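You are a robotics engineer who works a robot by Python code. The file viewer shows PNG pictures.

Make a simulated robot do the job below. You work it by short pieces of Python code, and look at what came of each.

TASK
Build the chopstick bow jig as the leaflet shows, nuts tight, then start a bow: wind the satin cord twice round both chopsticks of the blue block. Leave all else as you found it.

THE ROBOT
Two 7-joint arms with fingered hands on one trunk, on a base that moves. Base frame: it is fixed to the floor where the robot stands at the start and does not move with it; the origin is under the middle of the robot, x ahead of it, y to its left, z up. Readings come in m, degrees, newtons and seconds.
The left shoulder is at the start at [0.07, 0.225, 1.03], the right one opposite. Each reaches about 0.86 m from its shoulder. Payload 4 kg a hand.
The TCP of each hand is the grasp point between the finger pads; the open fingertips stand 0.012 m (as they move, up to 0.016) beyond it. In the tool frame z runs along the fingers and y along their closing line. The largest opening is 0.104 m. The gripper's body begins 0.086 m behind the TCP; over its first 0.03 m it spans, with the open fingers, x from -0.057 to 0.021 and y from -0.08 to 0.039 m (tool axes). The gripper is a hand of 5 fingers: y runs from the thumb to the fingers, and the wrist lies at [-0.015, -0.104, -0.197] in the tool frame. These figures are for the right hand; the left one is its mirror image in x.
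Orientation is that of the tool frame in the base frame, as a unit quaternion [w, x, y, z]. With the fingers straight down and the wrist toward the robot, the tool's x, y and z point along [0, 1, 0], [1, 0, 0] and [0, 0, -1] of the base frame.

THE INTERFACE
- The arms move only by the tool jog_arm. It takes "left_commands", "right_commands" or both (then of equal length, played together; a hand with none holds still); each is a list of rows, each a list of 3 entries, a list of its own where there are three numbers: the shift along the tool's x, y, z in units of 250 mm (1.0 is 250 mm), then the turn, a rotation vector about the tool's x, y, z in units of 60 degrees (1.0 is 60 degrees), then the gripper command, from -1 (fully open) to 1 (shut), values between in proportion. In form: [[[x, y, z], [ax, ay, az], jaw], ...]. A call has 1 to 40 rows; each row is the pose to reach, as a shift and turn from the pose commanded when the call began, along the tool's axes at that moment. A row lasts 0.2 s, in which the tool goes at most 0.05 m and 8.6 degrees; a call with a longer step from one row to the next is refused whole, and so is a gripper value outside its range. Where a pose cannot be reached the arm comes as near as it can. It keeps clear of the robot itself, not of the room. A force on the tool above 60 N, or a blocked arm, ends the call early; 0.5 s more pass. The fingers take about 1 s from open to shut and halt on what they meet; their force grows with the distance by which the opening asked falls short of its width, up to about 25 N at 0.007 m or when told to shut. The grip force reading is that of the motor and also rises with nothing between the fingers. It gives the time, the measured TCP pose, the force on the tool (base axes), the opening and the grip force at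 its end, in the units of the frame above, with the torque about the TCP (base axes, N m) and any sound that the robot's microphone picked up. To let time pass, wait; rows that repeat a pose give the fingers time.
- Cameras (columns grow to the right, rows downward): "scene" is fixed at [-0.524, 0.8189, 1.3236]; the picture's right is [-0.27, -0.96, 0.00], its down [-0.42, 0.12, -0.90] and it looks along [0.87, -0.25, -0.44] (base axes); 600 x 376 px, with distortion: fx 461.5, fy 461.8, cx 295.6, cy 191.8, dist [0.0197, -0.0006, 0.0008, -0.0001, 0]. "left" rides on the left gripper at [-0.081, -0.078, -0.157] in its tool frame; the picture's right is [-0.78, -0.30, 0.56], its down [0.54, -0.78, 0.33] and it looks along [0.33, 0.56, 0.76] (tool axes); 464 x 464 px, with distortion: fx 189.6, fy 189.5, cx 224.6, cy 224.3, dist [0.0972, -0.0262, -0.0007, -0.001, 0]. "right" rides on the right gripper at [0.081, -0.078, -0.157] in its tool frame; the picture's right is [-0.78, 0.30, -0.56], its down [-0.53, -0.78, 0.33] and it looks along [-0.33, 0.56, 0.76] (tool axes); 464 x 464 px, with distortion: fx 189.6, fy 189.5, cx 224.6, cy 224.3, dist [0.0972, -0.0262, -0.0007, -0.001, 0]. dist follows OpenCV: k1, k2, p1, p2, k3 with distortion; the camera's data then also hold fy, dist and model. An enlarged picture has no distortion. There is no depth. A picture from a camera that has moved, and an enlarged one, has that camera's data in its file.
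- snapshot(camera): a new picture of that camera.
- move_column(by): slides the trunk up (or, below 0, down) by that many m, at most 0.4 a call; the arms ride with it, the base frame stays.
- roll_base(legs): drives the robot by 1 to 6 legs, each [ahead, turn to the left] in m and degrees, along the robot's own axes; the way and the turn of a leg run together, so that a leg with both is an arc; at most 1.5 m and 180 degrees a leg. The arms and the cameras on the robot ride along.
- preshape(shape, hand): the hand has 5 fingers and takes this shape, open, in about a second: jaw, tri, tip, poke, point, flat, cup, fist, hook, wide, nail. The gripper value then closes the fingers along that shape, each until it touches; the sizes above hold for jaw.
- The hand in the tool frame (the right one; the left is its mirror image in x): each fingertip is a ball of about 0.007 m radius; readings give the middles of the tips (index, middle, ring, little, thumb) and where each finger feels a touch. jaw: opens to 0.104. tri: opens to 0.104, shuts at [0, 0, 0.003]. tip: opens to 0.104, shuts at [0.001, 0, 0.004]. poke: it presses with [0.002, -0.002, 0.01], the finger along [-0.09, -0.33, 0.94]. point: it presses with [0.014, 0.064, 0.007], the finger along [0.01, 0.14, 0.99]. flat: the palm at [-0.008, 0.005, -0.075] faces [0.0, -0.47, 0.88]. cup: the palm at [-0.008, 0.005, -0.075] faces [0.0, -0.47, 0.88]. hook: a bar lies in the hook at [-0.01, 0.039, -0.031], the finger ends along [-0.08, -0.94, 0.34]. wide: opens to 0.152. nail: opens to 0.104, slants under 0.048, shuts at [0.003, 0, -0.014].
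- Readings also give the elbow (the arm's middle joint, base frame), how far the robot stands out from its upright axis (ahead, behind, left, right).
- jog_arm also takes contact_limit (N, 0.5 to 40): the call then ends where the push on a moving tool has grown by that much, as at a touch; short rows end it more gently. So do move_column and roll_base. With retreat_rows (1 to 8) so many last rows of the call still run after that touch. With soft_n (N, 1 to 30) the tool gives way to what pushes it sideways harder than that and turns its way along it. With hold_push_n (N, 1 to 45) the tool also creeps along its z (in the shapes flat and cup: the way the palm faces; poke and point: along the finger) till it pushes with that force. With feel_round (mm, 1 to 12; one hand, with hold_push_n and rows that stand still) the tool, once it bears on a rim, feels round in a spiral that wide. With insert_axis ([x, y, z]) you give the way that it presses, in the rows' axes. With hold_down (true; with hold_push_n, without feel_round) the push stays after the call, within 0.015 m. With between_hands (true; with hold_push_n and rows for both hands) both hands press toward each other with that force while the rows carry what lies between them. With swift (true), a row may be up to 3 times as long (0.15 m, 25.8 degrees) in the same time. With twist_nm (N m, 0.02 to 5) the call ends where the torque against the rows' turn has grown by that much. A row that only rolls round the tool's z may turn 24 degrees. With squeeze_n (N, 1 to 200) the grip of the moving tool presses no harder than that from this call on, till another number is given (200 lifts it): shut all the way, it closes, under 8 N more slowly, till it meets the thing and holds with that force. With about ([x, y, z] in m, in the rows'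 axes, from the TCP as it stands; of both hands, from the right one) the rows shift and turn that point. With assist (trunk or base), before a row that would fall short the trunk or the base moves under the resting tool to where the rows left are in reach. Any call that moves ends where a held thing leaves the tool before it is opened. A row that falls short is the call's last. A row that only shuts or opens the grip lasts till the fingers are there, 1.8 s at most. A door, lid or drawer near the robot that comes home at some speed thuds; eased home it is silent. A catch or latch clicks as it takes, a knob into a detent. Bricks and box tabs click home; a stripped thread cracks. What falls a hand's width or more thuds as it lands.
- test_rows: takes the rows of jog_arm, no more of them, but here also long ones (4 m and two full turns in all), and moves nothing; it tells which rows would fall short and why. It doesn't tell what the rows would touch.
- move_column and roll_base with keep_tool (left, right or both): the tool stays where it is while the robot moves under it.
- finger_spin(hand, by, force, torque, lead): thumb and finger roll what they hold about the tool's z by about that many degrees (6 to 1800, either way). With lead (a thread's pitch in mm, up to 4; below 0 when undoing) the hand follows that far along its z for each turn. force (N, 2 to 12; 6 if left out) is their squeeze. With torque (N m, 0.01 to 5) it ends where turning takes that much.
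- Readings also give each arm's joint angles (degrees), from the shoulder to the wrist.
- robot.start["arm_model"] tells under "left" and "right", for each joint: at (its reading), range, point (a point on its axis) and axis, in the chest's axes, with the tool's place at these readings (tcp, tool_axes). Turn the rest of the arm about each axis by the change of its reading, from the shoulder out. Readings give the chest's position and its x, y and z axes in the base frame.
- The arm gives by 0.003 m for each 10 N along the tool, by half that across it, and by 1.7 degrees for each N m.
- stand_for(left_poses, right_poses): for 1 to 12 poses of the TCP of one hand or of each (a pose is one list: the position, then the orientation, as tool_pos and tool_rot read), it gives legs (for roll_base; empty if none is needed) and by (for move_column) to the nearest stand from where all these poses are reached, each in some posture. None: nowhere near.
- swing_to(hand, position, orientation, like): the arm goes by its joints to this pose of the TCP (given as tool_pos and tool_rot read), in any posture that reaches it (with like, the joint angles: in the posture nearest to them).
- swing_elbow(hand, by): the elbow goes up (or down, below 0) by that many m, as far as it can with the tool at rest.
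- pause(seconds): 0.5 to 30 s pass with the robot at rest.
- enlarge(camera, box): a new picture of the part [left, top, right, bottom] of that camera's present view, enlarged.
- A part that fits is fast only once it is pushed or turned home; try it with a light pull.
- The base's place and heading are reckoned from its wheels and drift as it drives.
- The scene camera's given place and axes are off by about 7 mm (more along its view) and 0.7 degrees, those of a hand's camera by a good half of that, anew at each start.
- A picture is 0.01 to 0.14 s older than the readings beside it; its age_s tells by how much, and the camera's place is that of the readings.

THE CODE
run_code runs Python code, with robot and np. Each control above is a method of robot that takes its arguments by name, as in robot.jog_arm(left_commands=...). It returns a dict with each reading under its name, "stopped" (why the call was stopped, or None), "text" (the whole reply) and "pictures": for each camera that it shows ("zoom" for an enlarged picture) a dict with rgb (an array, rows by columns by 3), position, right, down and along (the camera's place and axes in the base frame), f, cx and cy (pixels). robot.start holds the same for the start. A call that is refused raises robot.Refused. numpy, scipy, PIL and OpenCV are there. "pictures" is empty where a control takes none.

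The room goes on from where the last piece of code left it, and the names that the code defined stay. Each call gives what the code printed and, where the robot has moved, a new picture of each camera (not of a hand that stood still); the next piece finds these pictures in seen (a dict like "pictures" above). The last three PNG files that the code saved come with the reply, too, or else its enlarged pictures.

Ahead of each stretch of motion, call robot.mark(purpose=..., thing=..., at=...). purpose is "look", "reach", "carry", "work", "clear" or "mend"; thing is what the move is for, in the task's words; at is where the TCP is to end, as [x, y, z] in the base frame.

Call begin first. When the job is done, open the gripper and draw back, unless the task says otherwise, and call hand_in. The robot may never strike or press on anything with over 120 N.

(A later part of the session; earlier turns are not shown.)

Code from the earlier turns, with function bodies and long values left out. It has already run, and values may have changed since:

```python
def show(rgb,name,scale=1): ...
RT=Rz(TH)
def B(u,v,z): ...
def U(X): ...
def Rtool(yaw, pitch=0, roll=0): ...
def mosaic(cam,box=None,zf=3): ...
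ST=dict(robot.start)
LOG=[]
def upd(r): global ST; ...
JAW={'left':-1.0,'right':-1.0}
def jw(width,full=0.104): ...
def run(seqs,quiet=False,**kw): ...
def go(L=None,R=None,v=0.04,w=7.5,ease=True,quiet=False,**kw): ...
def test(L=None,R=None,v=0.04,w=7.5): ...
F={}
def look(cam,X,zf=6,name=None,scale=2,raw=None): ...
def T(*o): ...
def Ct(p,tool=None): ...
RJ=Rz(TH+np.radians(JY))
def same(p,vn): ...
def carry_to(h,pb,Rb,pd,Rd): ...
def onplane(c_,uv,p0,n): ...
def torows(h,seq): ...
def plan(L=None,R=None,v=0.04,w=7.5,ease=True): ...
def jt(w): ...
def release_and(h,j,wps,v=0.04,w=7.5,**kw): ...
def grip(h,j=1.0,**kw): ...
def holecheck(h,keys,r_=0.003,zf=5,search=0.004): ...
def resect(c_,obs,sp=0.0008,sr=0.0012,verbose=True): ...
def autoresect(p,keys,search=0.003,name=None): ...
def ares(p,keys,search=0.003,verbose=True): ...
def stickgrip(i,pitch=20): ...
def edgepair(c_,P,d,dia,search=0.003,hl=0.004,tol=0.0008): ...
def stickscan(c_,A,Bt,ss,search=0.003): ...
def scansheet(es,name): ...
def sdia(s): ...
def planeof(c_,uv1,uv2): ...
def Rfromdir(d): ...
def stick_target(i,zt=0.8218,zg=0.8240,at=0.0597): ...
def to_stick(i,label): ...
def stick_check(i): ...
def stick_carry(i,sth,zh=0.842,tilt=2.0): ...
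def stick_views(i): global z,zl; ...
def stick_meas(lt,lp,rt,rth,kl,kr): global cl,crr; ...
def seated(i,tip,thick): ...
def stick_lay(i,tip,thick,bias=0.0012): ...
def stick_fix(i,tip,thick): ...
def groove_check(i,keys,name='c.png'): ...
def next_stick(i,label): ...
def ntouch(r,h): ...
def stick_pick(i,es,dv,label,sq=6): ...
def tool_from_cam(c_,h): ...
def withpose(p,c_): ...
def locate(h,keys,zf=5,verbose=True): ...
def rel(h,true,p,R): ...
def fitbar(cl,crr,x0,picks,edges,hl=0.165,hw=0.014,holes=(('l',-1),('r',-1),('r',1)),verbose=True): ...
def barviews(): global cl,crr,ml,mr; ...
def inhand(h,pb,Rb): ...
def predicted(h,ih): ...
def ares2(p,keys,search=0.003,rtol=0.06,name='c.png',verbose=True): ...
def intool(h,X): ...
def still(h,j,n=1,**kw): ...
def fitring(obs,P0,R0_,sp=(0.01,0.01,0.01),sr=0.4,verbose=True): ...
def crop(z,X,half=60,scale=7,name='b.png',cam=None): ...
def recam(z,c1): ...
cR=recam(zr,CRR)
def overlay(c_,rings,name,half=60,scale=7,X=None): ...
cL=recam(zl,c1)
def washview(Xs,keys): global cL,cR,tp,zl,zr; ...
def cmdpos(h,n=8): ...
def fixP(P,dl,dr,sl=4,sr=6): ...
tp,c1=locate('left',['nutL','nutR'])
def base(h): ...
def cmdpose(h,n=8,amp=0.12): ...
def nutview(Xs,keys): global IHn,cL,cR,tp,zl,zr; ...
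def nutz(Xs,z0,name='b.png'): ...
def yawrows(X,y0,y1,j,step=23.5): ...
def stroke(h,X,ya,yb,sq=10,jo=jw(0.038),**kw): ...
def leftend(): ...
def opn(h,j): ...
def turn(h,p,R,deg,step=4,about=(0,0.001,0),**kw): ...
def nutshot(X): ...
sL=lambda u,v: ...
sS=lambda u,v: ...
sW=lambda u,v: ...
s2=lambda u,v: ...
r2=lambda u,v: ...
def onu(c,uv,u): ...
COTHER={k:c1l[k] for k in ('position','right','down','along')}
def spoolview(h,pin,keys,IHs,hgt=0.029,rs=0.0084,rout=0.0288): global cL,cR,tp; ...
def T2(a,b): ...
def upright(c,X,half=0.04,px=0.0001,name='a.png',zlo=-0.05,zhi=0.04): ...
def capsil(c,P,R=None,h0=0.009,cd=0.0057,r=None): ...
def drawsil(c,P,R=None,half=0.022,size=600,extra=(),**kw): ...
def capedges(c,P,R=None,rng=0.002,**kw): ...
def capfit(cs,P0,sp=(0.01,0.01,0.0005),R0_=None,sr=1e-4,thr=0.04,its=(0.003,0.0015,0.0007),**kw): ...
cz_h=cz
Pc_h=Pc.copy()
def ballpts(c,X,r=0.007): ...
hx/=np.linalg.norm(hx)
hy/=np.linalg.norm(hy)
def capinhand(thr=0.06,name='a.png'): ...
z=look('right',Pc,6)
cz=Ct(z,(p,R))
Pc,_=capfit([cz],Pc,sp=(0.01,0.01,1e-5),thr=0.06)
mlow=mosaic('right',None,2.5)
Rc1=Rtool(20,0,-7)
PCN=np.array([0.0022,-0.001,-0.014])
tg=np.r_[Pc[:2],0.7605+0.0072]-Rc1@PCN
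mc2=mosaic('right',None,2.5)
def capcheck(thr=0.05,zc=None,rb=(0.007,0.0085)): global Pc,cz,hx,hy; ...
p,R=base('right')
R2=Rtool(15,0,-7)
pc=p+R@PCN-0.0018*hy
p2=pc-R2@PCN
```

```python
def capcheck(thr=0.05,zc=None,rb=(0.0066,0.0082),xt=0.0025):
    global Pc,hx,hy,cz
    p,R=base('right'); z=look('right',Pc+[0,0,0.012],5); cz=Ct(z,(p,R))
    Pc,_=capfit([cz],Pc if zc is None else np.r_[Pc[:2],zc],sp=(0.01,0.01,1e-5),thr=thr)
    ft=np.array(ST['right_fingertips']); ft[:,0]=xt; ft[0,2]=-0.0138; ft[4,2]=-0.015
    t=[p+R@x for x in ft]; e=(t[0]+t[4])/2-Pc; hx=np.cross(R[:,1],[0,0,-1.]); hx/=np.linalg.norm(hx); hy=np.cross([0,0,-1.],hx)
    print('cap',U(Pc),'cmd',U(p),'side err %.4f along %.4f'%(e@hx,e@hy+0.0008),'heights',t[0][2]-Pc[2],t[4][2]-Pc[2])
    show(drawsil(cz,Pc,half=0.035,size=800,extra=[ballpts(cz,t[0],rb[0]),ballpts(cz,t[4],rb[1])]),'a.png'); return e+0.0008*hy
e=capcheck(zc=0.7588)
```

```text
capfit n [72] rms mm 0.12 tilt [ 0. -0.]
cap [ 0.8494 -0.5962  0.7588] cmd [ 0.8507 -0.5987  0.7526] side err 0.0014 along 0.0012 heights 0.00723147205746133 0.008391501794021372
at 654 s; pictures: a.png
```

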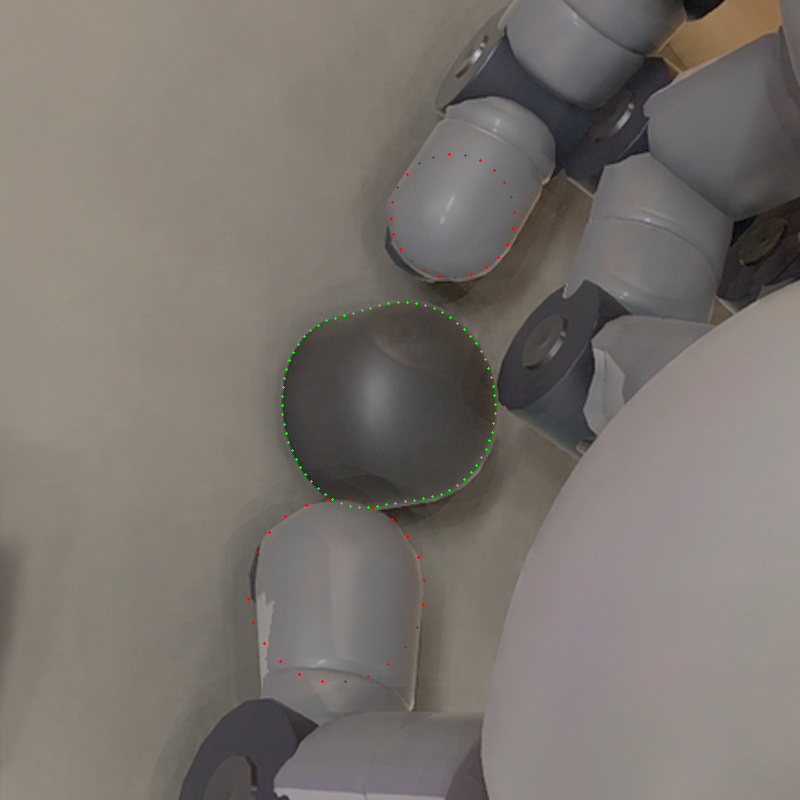

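```python
p,R=base('right'); p2=p-0.0012*hx-0.001*hy
r=run({'right':[(p2,R,jw(0.026))]+[(p2,R,1)]*6},squeeze_n=6,hold_push_n=2.5)
print(ST['right_fingertips'])
e=capcheck(zc=0.7588,thr=0.06)
```

```text
right uvz [ 0.851  -0.5994  0.7531] yaw 14.96 z-axis [ 0.034 -0.113 -0.993] F [0.2, 0.7, 2.5] T [0.07, -0.06, 0.03] w 0.016 g 6.4 q [59.3, 52.6, -70.7, 38.3, 105.3, -38.9, -47.2]
  > left_mean force: [0.11, -0.05, 0.13]
  > right_mean force: [0.1, 0.04, 2.82]
  > right_touch: [[0.0034, 0.0116, -0.0112], -, -, -, [0.0019, -0.0095, -0.015]]
  > right joints allow a turn about the tool's z of: [0.0, -10.0]
[[0.0025, 0.0153, -0.0143], [-0.0081, -0.0017, -0.0589], [-0.0246, -0.0042, -0.066], [-0.0372, -0.0066, -0.0713], [0.0026, -0.0143, -0.0157]]
capfit n [58] rms mm 0.13 tilt [-0. -0.]
cap [ 0.85   -0.5955  0.7588] cmd [ 0.8502 -0.5998  0.7518] side err -0.0000 along 0.0004 heights 0.006414527453854402 0.007600650019341626
at 657 s; pictures: scene, right, a.png
```

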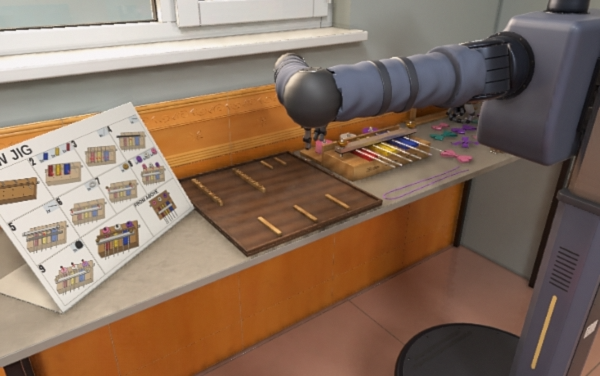

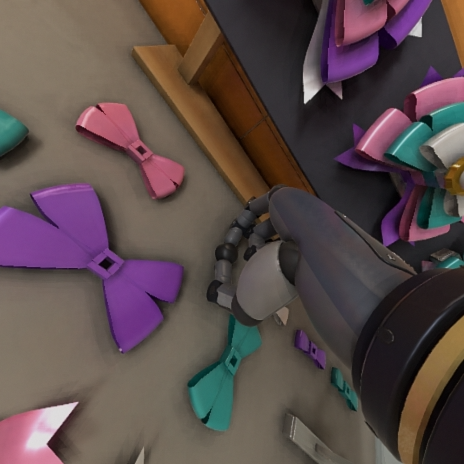

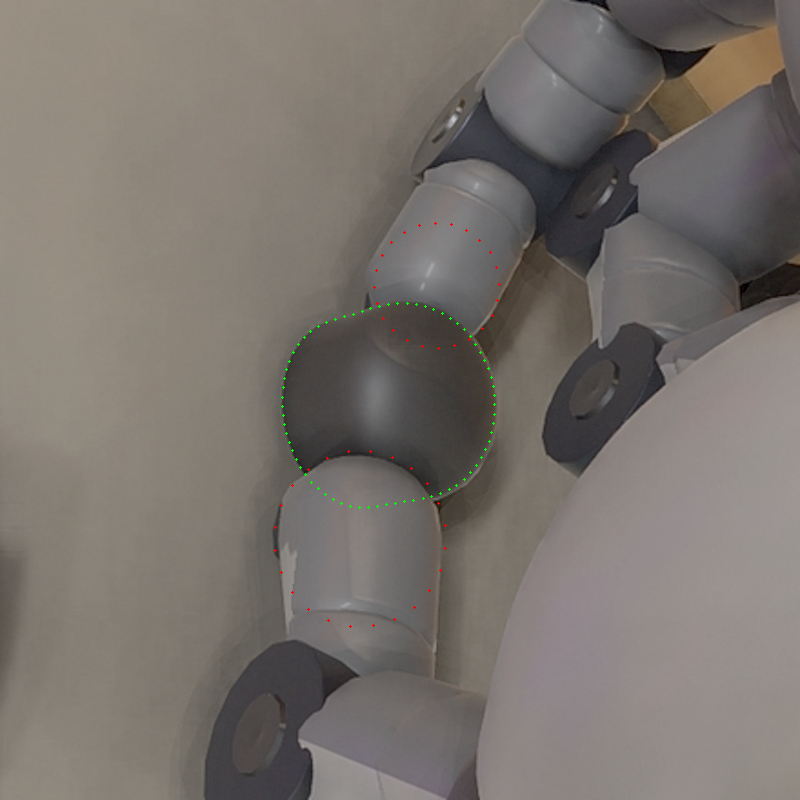

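```python
e=capcheck(zc=0.758,thr=0.06)
p,R=base('right'); IHc=(R.T@(Pc-p),R.T.copy())
robot.mark(purpose='carry',thing='first black cap to the left spool pin',at=(F['sp1'][0]+[0,0,-0.01]).tolist())
r=go(R=[(p+[0,0,0.012],R,1,0.005),(p+RT@[-0.012,0,0.028],R,1)],v=0.01)
print(ST['right_fingertips'])
_=capinhand()
```

```text
capfit n [58] rms mm 0.20 tilt [-0. -0.]
cap [ 0.8506 -0.5959  0.758 ] cmd [ 0.8502 -0.5998  0.7518] side err 0.0005 along -0.0001 heights 0.007214463609829691 0.008400586175316915
right uvz [ 0.8387 -0.6004  0.78  ] yaw 14.95 z-axis [ 0.033 -0.114 -0.993] F [-0.1, -0.8, 1.1] T [0.03, 0.01, 0.02] w 0.0157 g 5.3 q [60.5, 58.5, -72.2, 48.0, 101.5, -39.4, -39.8]
  > right_touch: [[0.0017, 0.0098, -0.0137], -, -, -, [0.0018, -0.009, -0.0161]]
  > right joints allow a turn about the tool's z of: [10.0, -20.0]
[[0.0025, 0.0153, -0.0143], [-0.0081, -0.0017, -0.0589], [-0.0246, -0.0042, -0.066], [-0.0372, -0.0066, -0.0713], [0.0017, -0.0144, -0.0162]]
capfit n [58] rms mm 0.10 tilt [-0.3 -0.7]
in tool [ 0.0032  0.001  -0.0073] was [ 0.0029  0.0014 -0.0066] axis [-0.011   0.0089  0.9999]
at 658 s; pictures: scene, right, a.png
```

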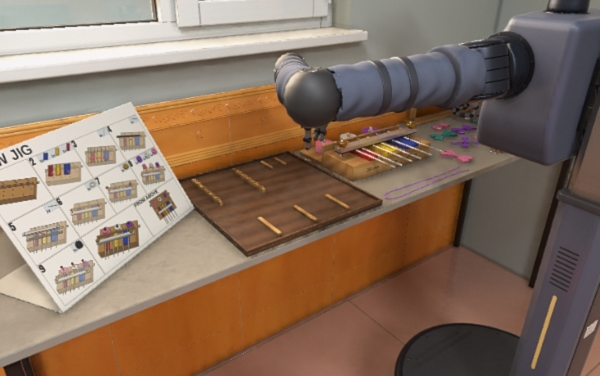

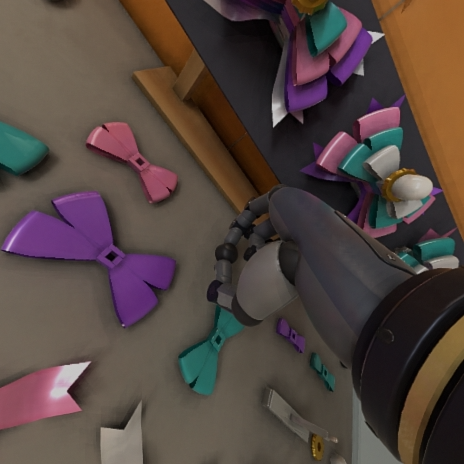

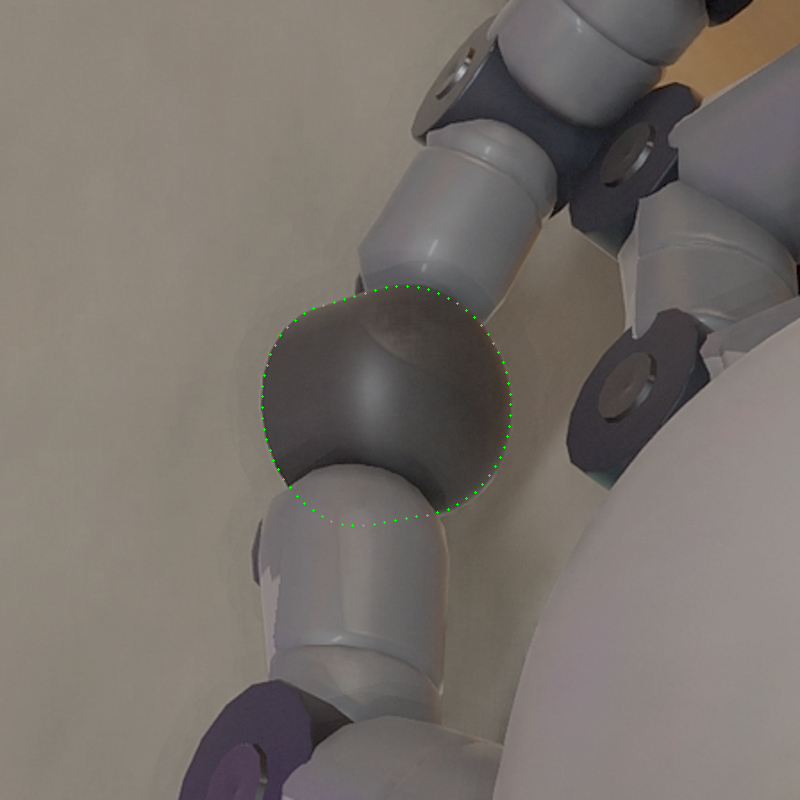

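```python
IHc=(np.array([0.0027,0.0007,-0.0069]),IHc[1])
pin=F['sp1'][0].copy(); Rp1=Rtool(45,0,-7)
tg=pin+[0,0,0.005]-Rp1@IHc[0]
wp=[(B(0.812,-0.56,0.825),Rtool(17,0,-7),1),(B(0.82,-0.30,0.872),Rtool(28,0,-7),1),(B(0.865,0.02,0.86),Rtool(43,0,-7),1),(tg+[0,0,0.018],Rp1,1,0.02),(tg,Rp1,1,0.008)]
test(R=wp,v=0.035)
r=go(R=wp,v=0.035)
def pinview(pin,keys=None,zlo=-0.02,zhi=0.03):
    global cL,cR,tp
    p,R=base('right'); za=look('right',pin+[0,0,0.006],6); zb=look('left',pin+[0,0,0.004],6)
    if keys: tp,c1=locate('right',keys,zf=6); ca=recam(za,c1); print('cam-cmd',RJ.T@(tp[0]-p))
    else: tp=(p,R); ca=Ct(za,tp)
    cb=recam(zb,COTHER) if COTHER is not None else Ct(zb); ims=[]
    for c in (ca,cb):
        im,s,d,xs,zs=upright(c,pin,half=0.02,px=0.00005,zlo=zlo,zhi=zhi); print('s',RJ.T@s)
        im=(255*(im/255.)**0.7).astype(np.uint8)
        for x in (-0.0098,-0.005,0,0.005,0.0098): im[::6,int((x+0.02)/0.00005)]=(0,255,0)
        im[int(zhi/0.00005),::6]=(0,255,255); ims.append(im)
    show(np.hstack(ims),'a.png'); cL,cR=ca,cb
pinview(pin,['rJB','yJB','sp2','sp3'])
```

```text
25 rows: every row is in reach
right fingertips at the last pose, as now bent (base frame): [[0.818, 0.356, 0.828], [0.816, 0.338, 0.874], [0.829, 0.33, 0.883], [0.838, 0.323, 0.89], [0.805, 0.329, 0.83]]
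right uvz [0.8814 0.0562 0.8138] yaw 44.81 z-axis [ 0.082 -0.087 -0.993] F [0.5, 0.2, 1.0] T [-0.02, 0.01, 0.02] w 0.0156 g 6.0 q [71.2, -0.6, -82.3, 51.9, 57.5, -48.8, 10.0]
  > right_touch: [[0.0018, 0.0102, -0.0137], -, -, -, [0.0019, -0.0083, -0.0168]]
  > right joints allow a turn about the tool's z of: [70.0, -30.0]
resect shift [0.61 0.26 0.83] [ 0.   -0.01  0.09] res [-0.02  0.2   0.07 -0.22]
cam-cmd [ 0.0004 -0.0003  0.0001]
s [-0.1199 -0.9928  0.    ]
s [-0.6102 -0.7922  0.    ]
at 664 s; pictures: scene, right, c.png, a.png
```

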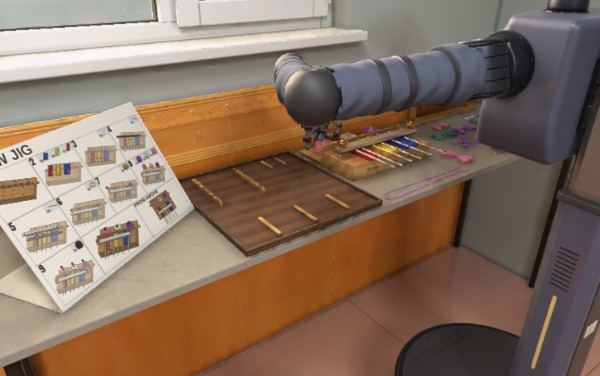

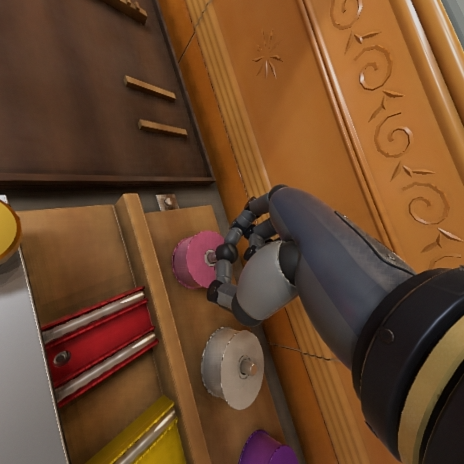

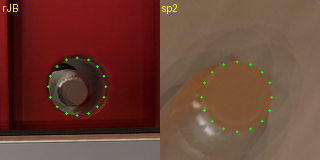

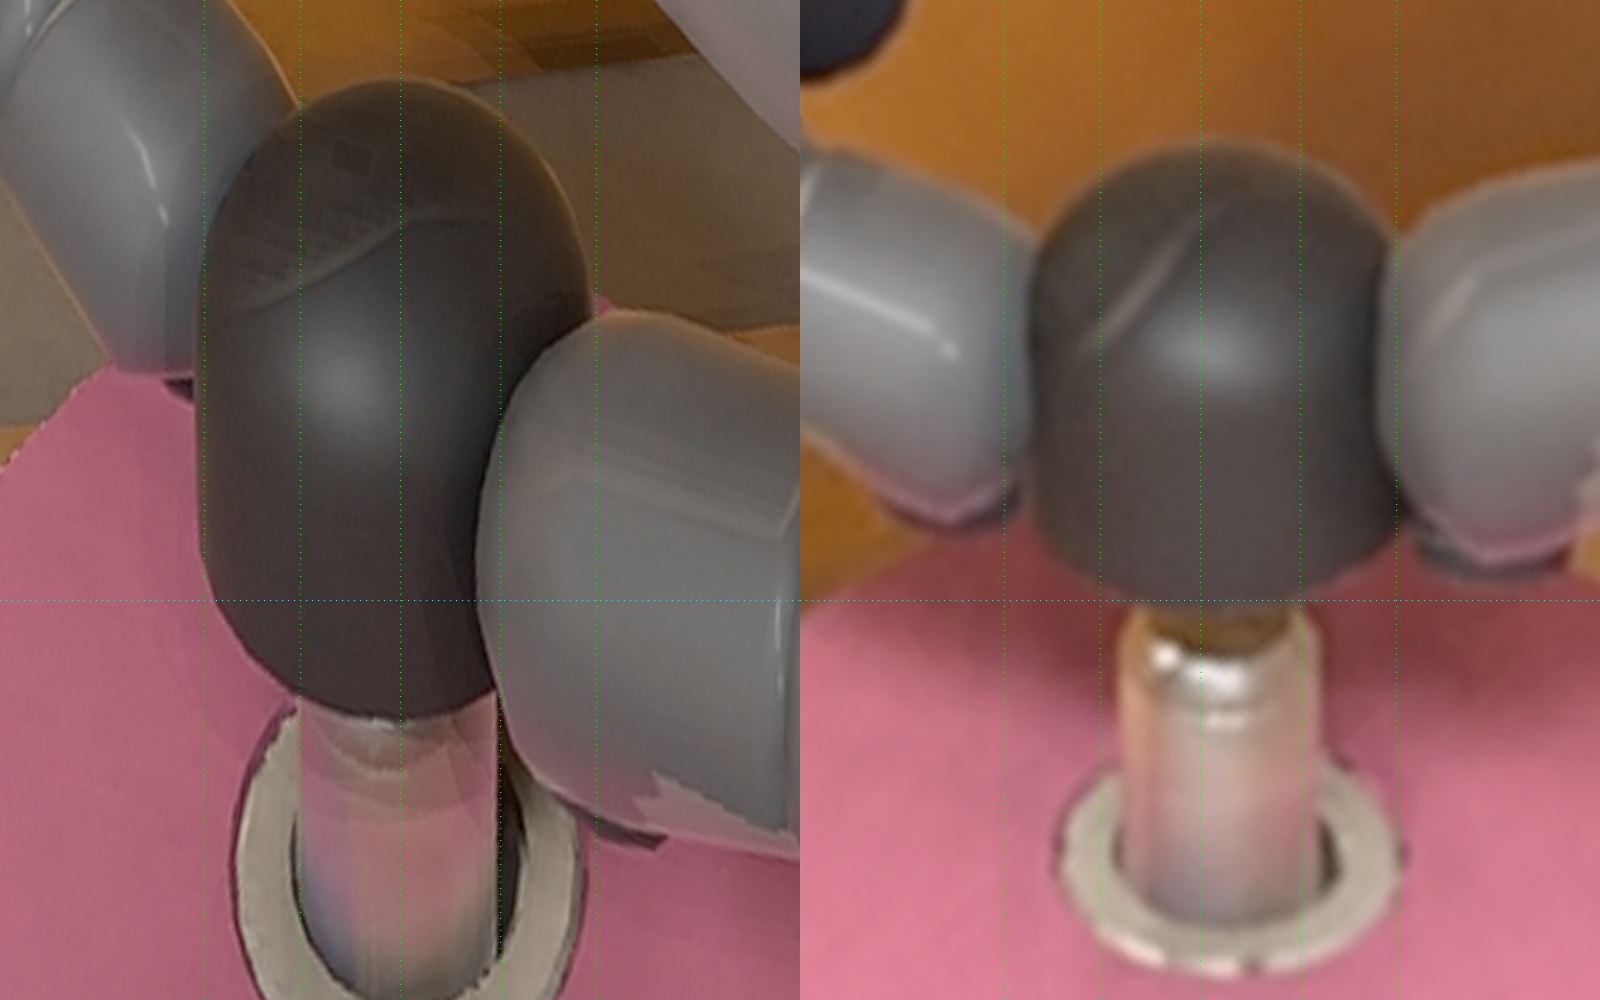

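```python
p,R=base('right'); e=RJ@np.array([0.0004,-0.0003,0])
robot.mark(purpose='work',thing='press the first black cap onto the left spool pin',at=(p+e+[0,0,-0.016]).tolist())
r=go(R=[(p+e+[0,0,-0.003],R,1,0.003),(p+e+[0,0,-0.018],R,1,0.002)],v=0.003,contact_limit=3)
print('went',base('right')[0][2]-p[2])
pinview(pin)
```

```text
right uvz [0.8816 0.0574 0.8001] yaw 44.82 z-axis [ 0.083 -0.085 -0.993] F [0.2, -1.0, 1.6] T [-0.01, -0.04, 0.03] w 0.016 g 6.0 q [69.9, -1.4, -82.3, 49.8, 57.1, -47.2, 9.1]
  > right_touch: [[0.0016, 0.0093, -0.0126], -, -, -, [0.0017, -0.0091, -0.0158]]
  > right joints allow a turn about the tool's z of: [60.0, -30.0]
  > stopped in row 10 (right hand): the force on the tool changed by as much as was asked; the commanded pose now lies on the row's line, as far along as the tool got
STOPPED stopped in row 10 (right hand): the force on the tool changed by as much as was asked; the commanded pose now lies on the row's line, as far along as the tool got
went -0.014178342974106584
s [-0.1154 -0.9933  0.    ]
s [-0.6102 -0.7922  0.    ]
at 666 s; pictures: scene, right, a.png
```

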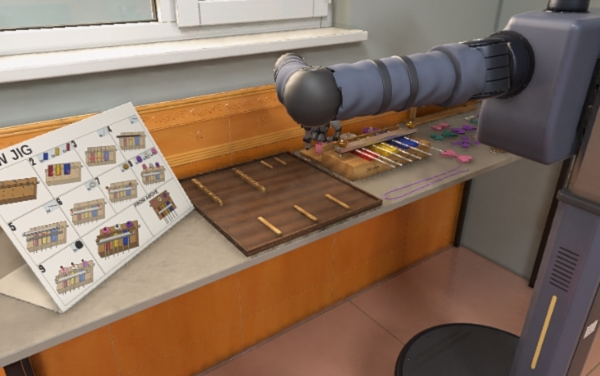

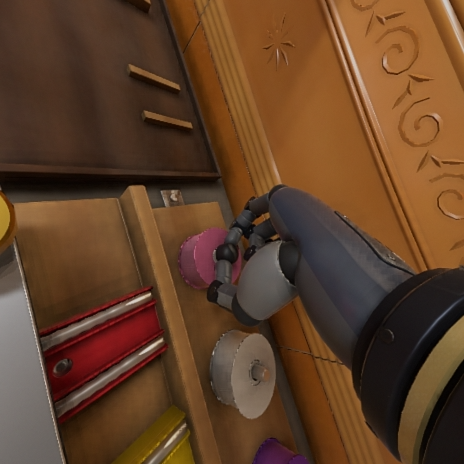

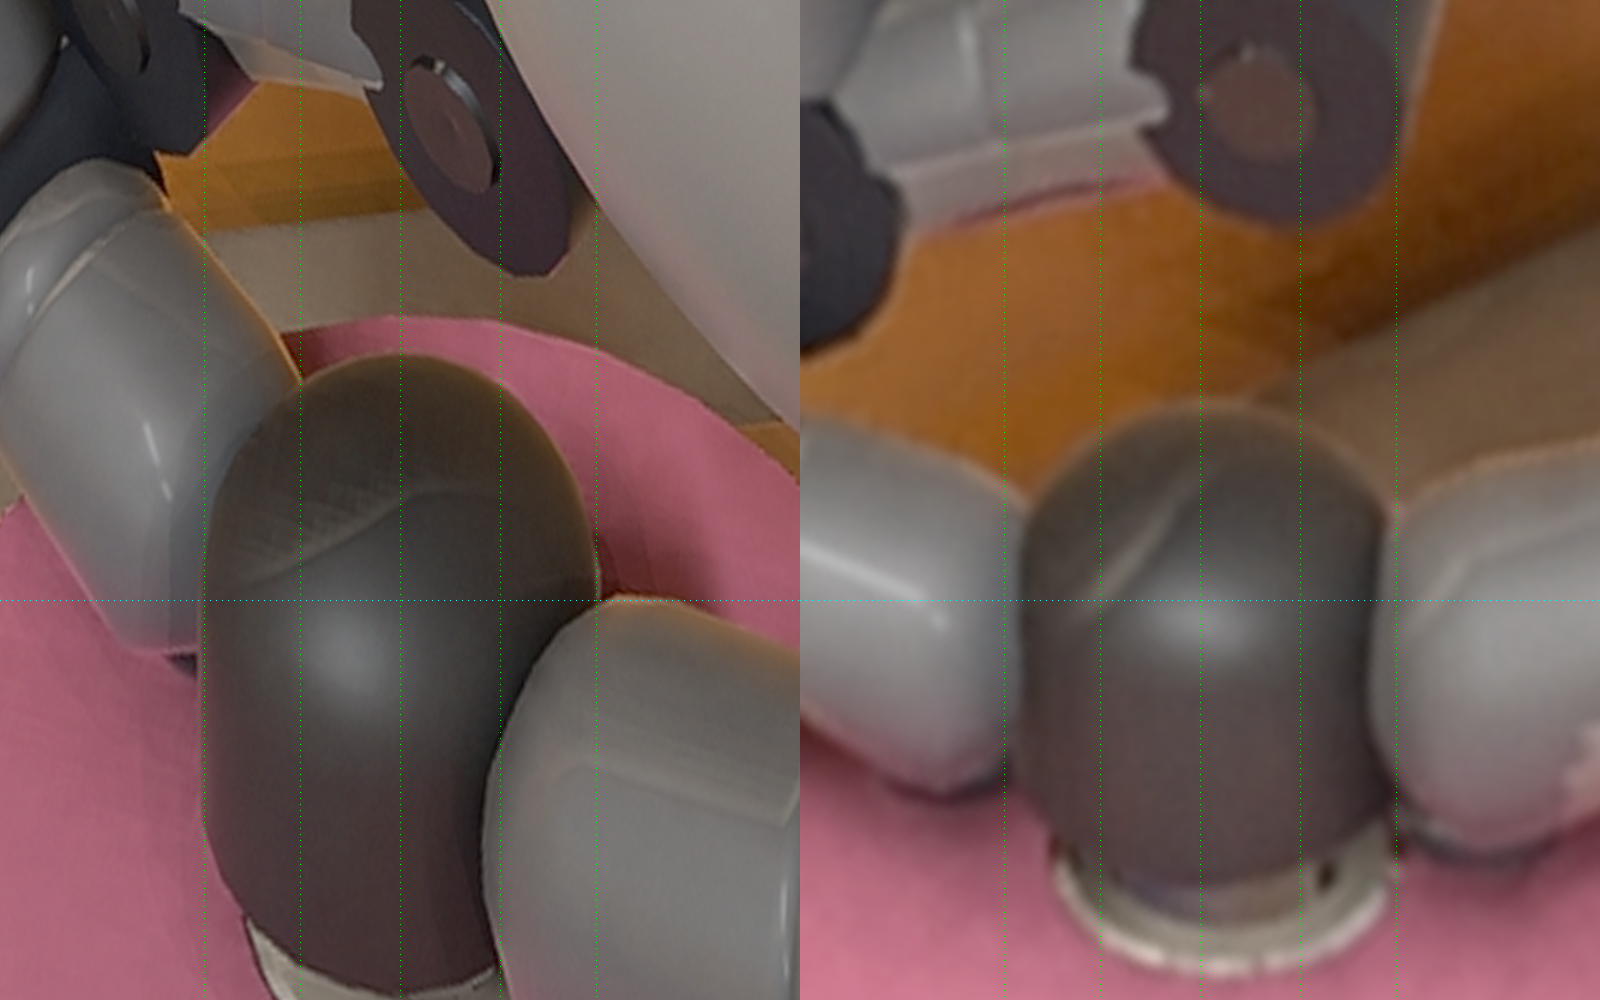

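```python
p,R=base('right')
r=run({'right':[(p,R,1)]*2+[(p+[0,0,-0.0012*k],R,1) for k in range(1,7)]},squeeze_n=22,contact_limit=12)
print('went',base('right')[0][2]-p[2]); print(r['text'][-600:])
pinview(pin)
```

```text
right uvz [0.8815 0.0558 0.798 ] yaw 44.97 z-axis [ 0.087 -0.083 -0.993] F [-0.2, -2.1, 7.7] T [0.07, -0.01, 0.02] w 0.0137 g 22.3 q [69.5, -1.6, -82.3, 49.4, 56.9, -46.7, 8.9]
  > right_touch: [[0.0052, 0.0091, -0.0141], -, -, -, [0.0005, -0.009, -0.0164]]
  > right joints allow a turn about the tool's z of: [60.0, -30.0]
went -0.007291395654359212
 -0.0589], [-0.0246, -0.0042, -0.066], [-0.0372, -0.0066, -0.0713], [0.0006, -0.0126, -0.0162]]
right_touch: [[0.0052, 0.0091, -0.0141], -, -, -, [0.0005, -0.009, -0.0164]]
right_joint angles: [69.5, -1.6, -82.3, 49.4, 56.9, -46.7, 8.9]
right_elbow: [0.6385, -0.0321, 1.0408]
right joints allow a turn about the tool's z of: [60.0, -30.0]
trunk travel left (down, up): [-0.648, 0.292]
robot x, y, heading: [0.2181, 0.0343, 19.0]
stands out: [0.719, 0.27, 0.617, 0.308]
chest position: [0.2154, 0.0338, 1.1524]
chest axes: [[0.9472, 0.3207, 0.0011], [-0.3207, 0.9472, 0.0003], [-0.0009, -0.0006, 1.0]]
s [-0.1146 -0.9934  0.    ]
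s [-0.6102 -0.7922  0.    ]
at 668 s; pictures: scene, a.png
```

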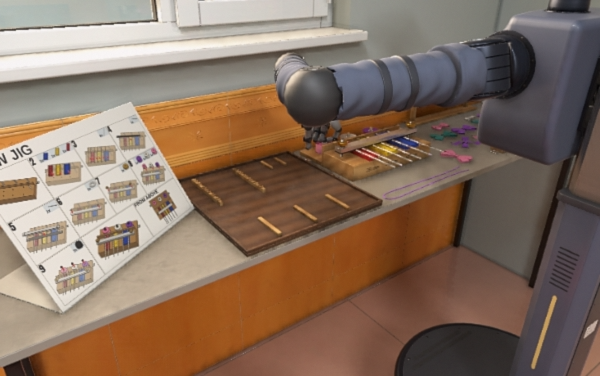

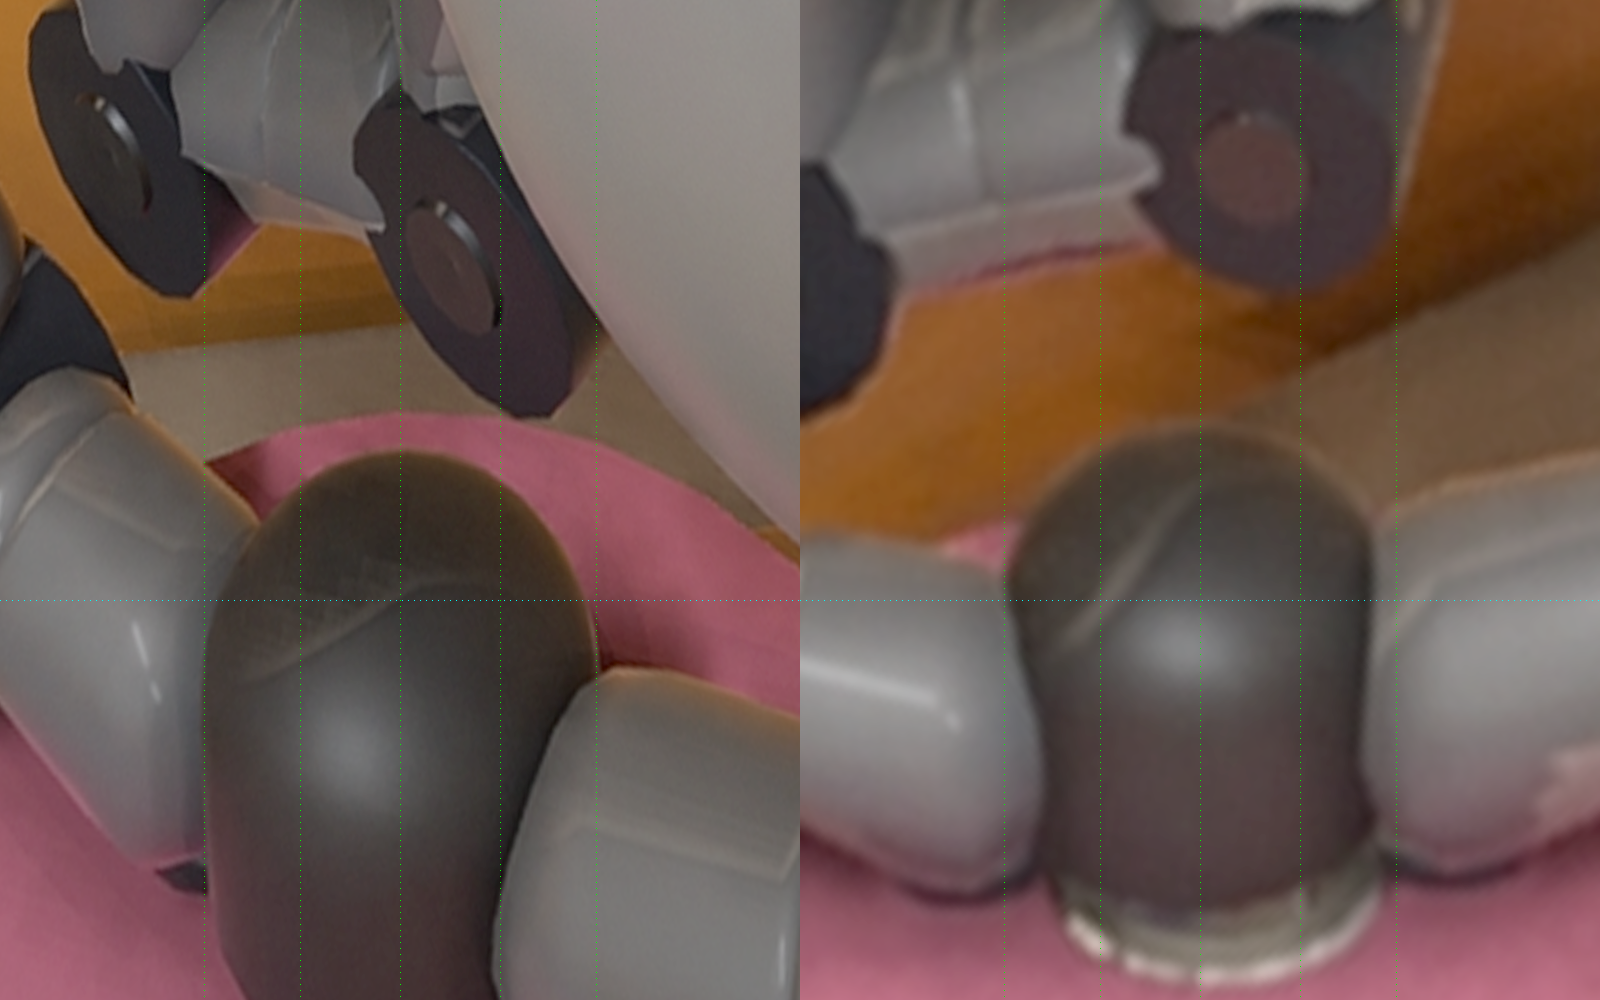

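```python
p,R=base('right')
r=run({'right':[(p+[0,0,0.003],R,1),(p+[0,0,0.0058],R,1),(p+[0,0,0.0058],R,1),(p+[0,0,0.0058],R,1)]})
zb0=look('left',pin+[0,0,0.004],6)
p,R=base('right')
r=run({'right':[(p+[0,0,0.001*k],R,1) for k in range(1,5)]},contact_limit=2.5)
print('went',base('right')[0][2]-p[2])
def leftstrip(zs,pin):
    ims=[]
    for z in zs:
        im=upright(recam(z,COTHER) if COTHER is not None else Ct(z),pin,half=0.02,px=0.00005,zlo=-0.022,zhi=0.02)[0]; im=(255*(im/255.)**0.7).astype(np.uint8)
        for y in range(0,840,100): im[y,::8]=(0,255,255)
        ims.append(im)
    show(np.hstack(ims),'a.png')
zb1=look('left',pin+[0,0,0.004],6); leftstrip([zb0,zb1],pin)
```

```text
right uvz [0.881  0.0561 0.7987] yaw 45.07 z-axis [ 0.084 -0.083 -0.993] F [0.7, -0.4, 2.5] T [0.01, 0.05, 0.01] w 0.0133 g 22.0 q [69.7, -1.5, -82.2, 49.7, 56.9, -47.2, 9.0]
  > left_mean force: [-0.23, -0.34, 0.18]
  > right_mean force: [0.23, -0.68, 2.55]
  > right_touch: [[0.0044, 0.009, -0.0138], -, -, -, [0.0013, -0.0084, -0.016]]
  > right joints allow a turn about the tool's z of: [60.0, -30.0]
right uvz [0.8826 0.0559 0.8019] yaw 45.07 z-axis [ 0.083 -0.085 -0.993] F [0.8, -1.3, -0.9] T [0.01, 0.04, -0.01] w 0.0133 g 21.9 q [69.9, -1.3, -82.0, 50.0, 57.0, -47.5, 9.0]
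  > right_touch: [[0.0048, 0.0088, -0.0131], -, -, -, [0.0033, -0.0084, -0.0156]]
  > right joints allow a turn about the tool's z of: [60.0, -30.0]
went 0.003850218053047638
at 670 s; pictures: scene, right, a.png
```

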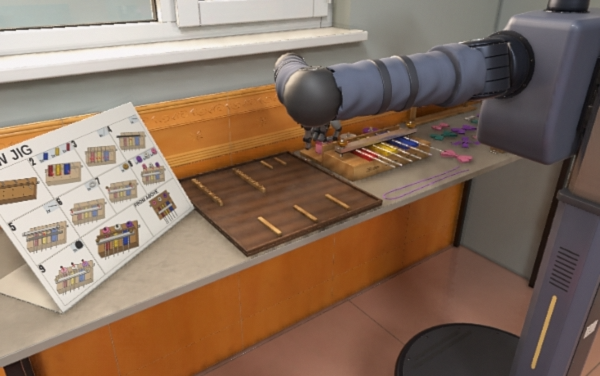

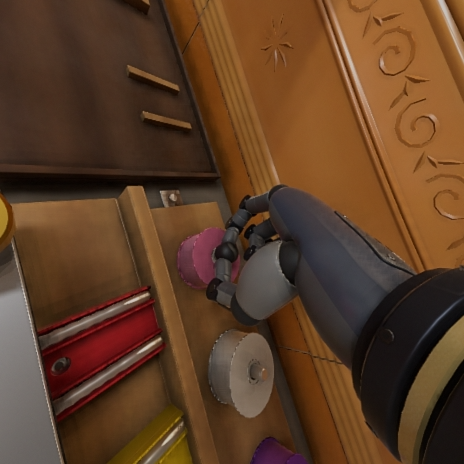

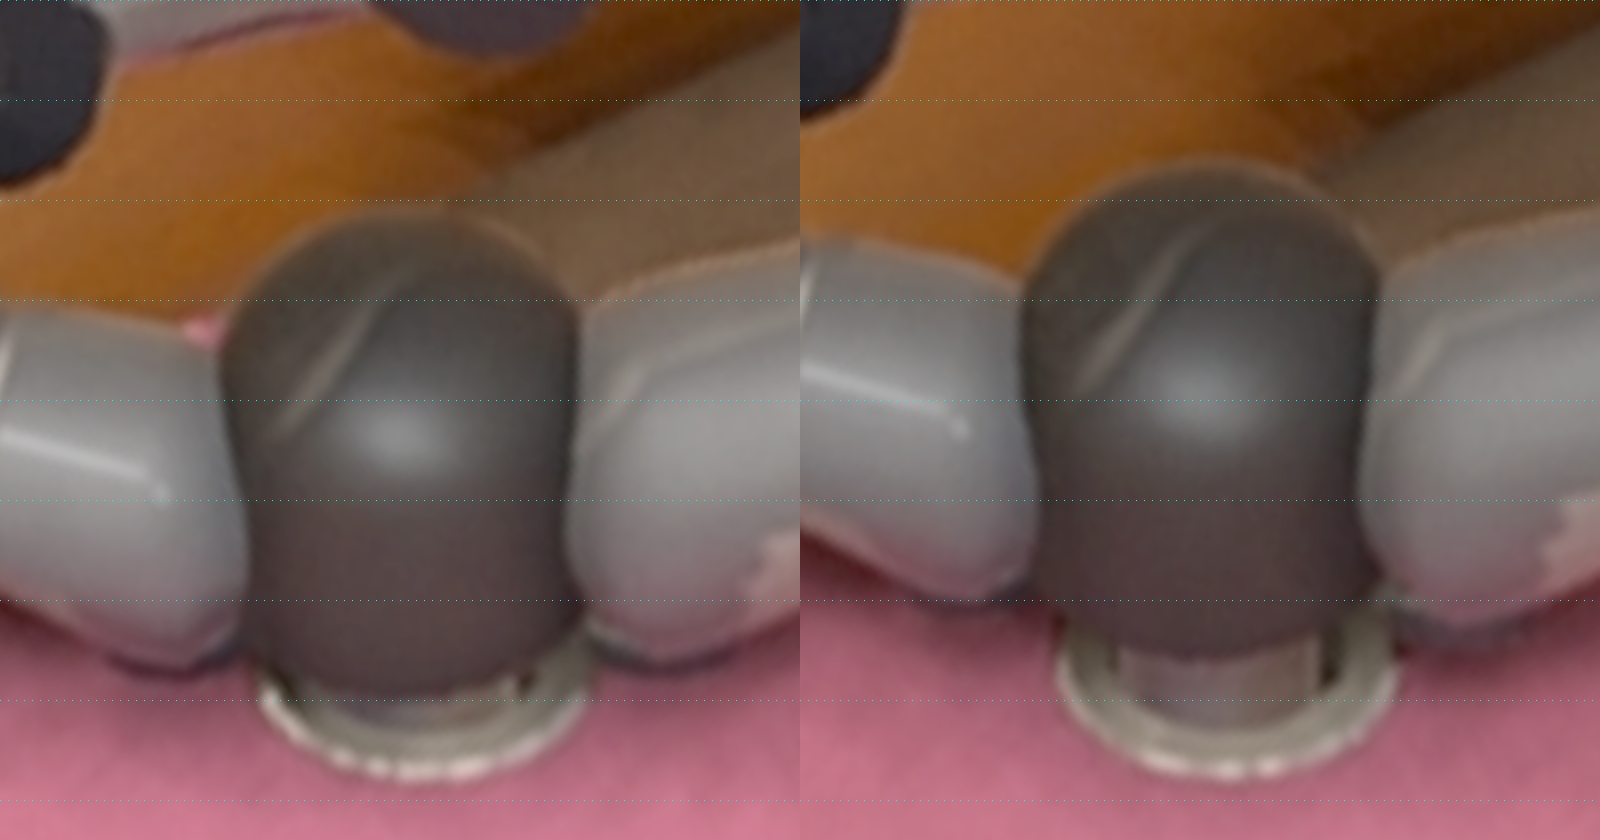

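```python
p,R=base('right'); print(U(p))
r=run({'right':[(p+[0,0,dz],R,1) for dz in (0.001,0.004,0.007,0.009,0.009)]},squeeze_n=7)
pinview(pin)
```

```text
[0.8822 0.0564 0.8029]
right uvz [0.882  0.0581 0.8116] yaw 44.95 z-axis [ 0.082 -0.087 -0.993] F [-0.6, -0.2, -0.1] T [-0.02, -0.02, 0.01] w 0.0136 g 7.2 q [70.7, -0.9, -81.6, 51.4, 56.9, -48.8, 9.6]
  > right_touch: [[0.0033, 0.0096, -0.0144], -, -, -, [0.0047, -0.0087, -0.0152]]
  > right joints allow a turn about the tool's z of: [60.0, -30.0]
s [-0.114  -0.9935  0.    ]
s [-0.6102 -0.7922  0.    ]
at 671 s; pictures: scene, right, a.png
```

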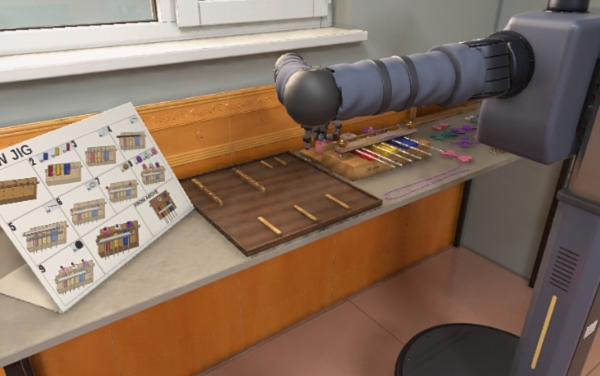

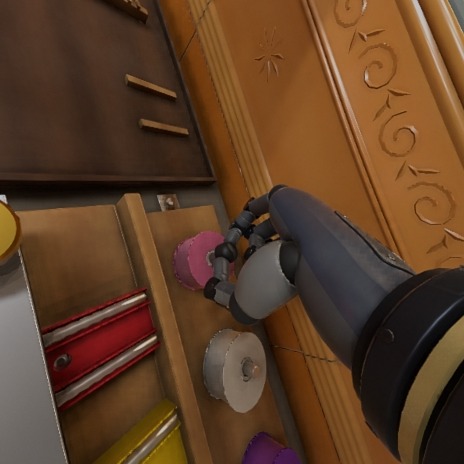

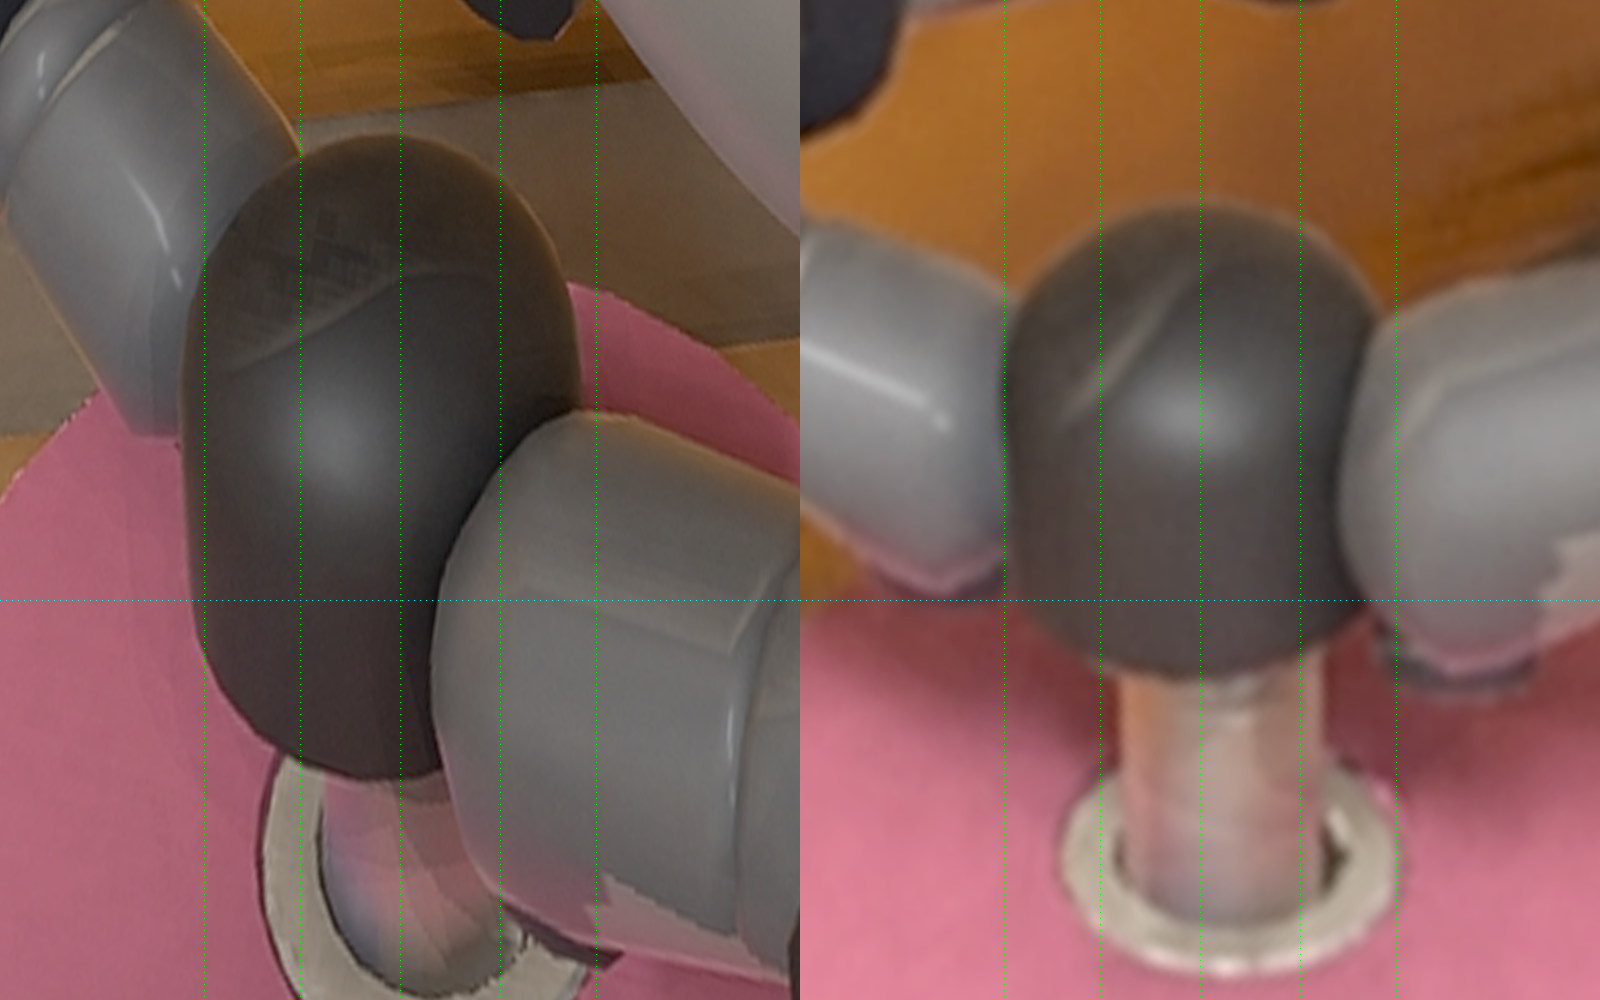

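```python
p,R=base('right'); e=RJ@np.array([0.0007,-0.0017,0])
r=go(R=[(p+e,R,1,0.002),(p+e+[0,0,-0.014],R,1,0.003)],v=0.003,contact_limit=3)
print('went',base('right')[0][2]-p[2])
pinview(pin)
```

```text
right uvz [0.8818 0.0555 0.8002] yaw 44.96 z-axis [ 0.083 -0.085 -0.993] F [-0.1, -0.5, 3.0] T [0.02, -0.01, -0.02] w 0.0151 g 7.3 q [69.5, -1.4, -81.7, 49.6, 56.6, -47.3, 8.6]
  > right_touch: [[0.002, 0.0105, -0.0135], -, -, -, [0.0038, -0.0084, -0.0164]]
  > right joints allow a turn about the tool's z of: [60.0, -30.0]
went -0.014109103221840669
s [-0.102  -0.9948  0.    ]
s [-0.6102 -0.7922  0.    ]
at 673 s; pictures: scene, right, a.png
```

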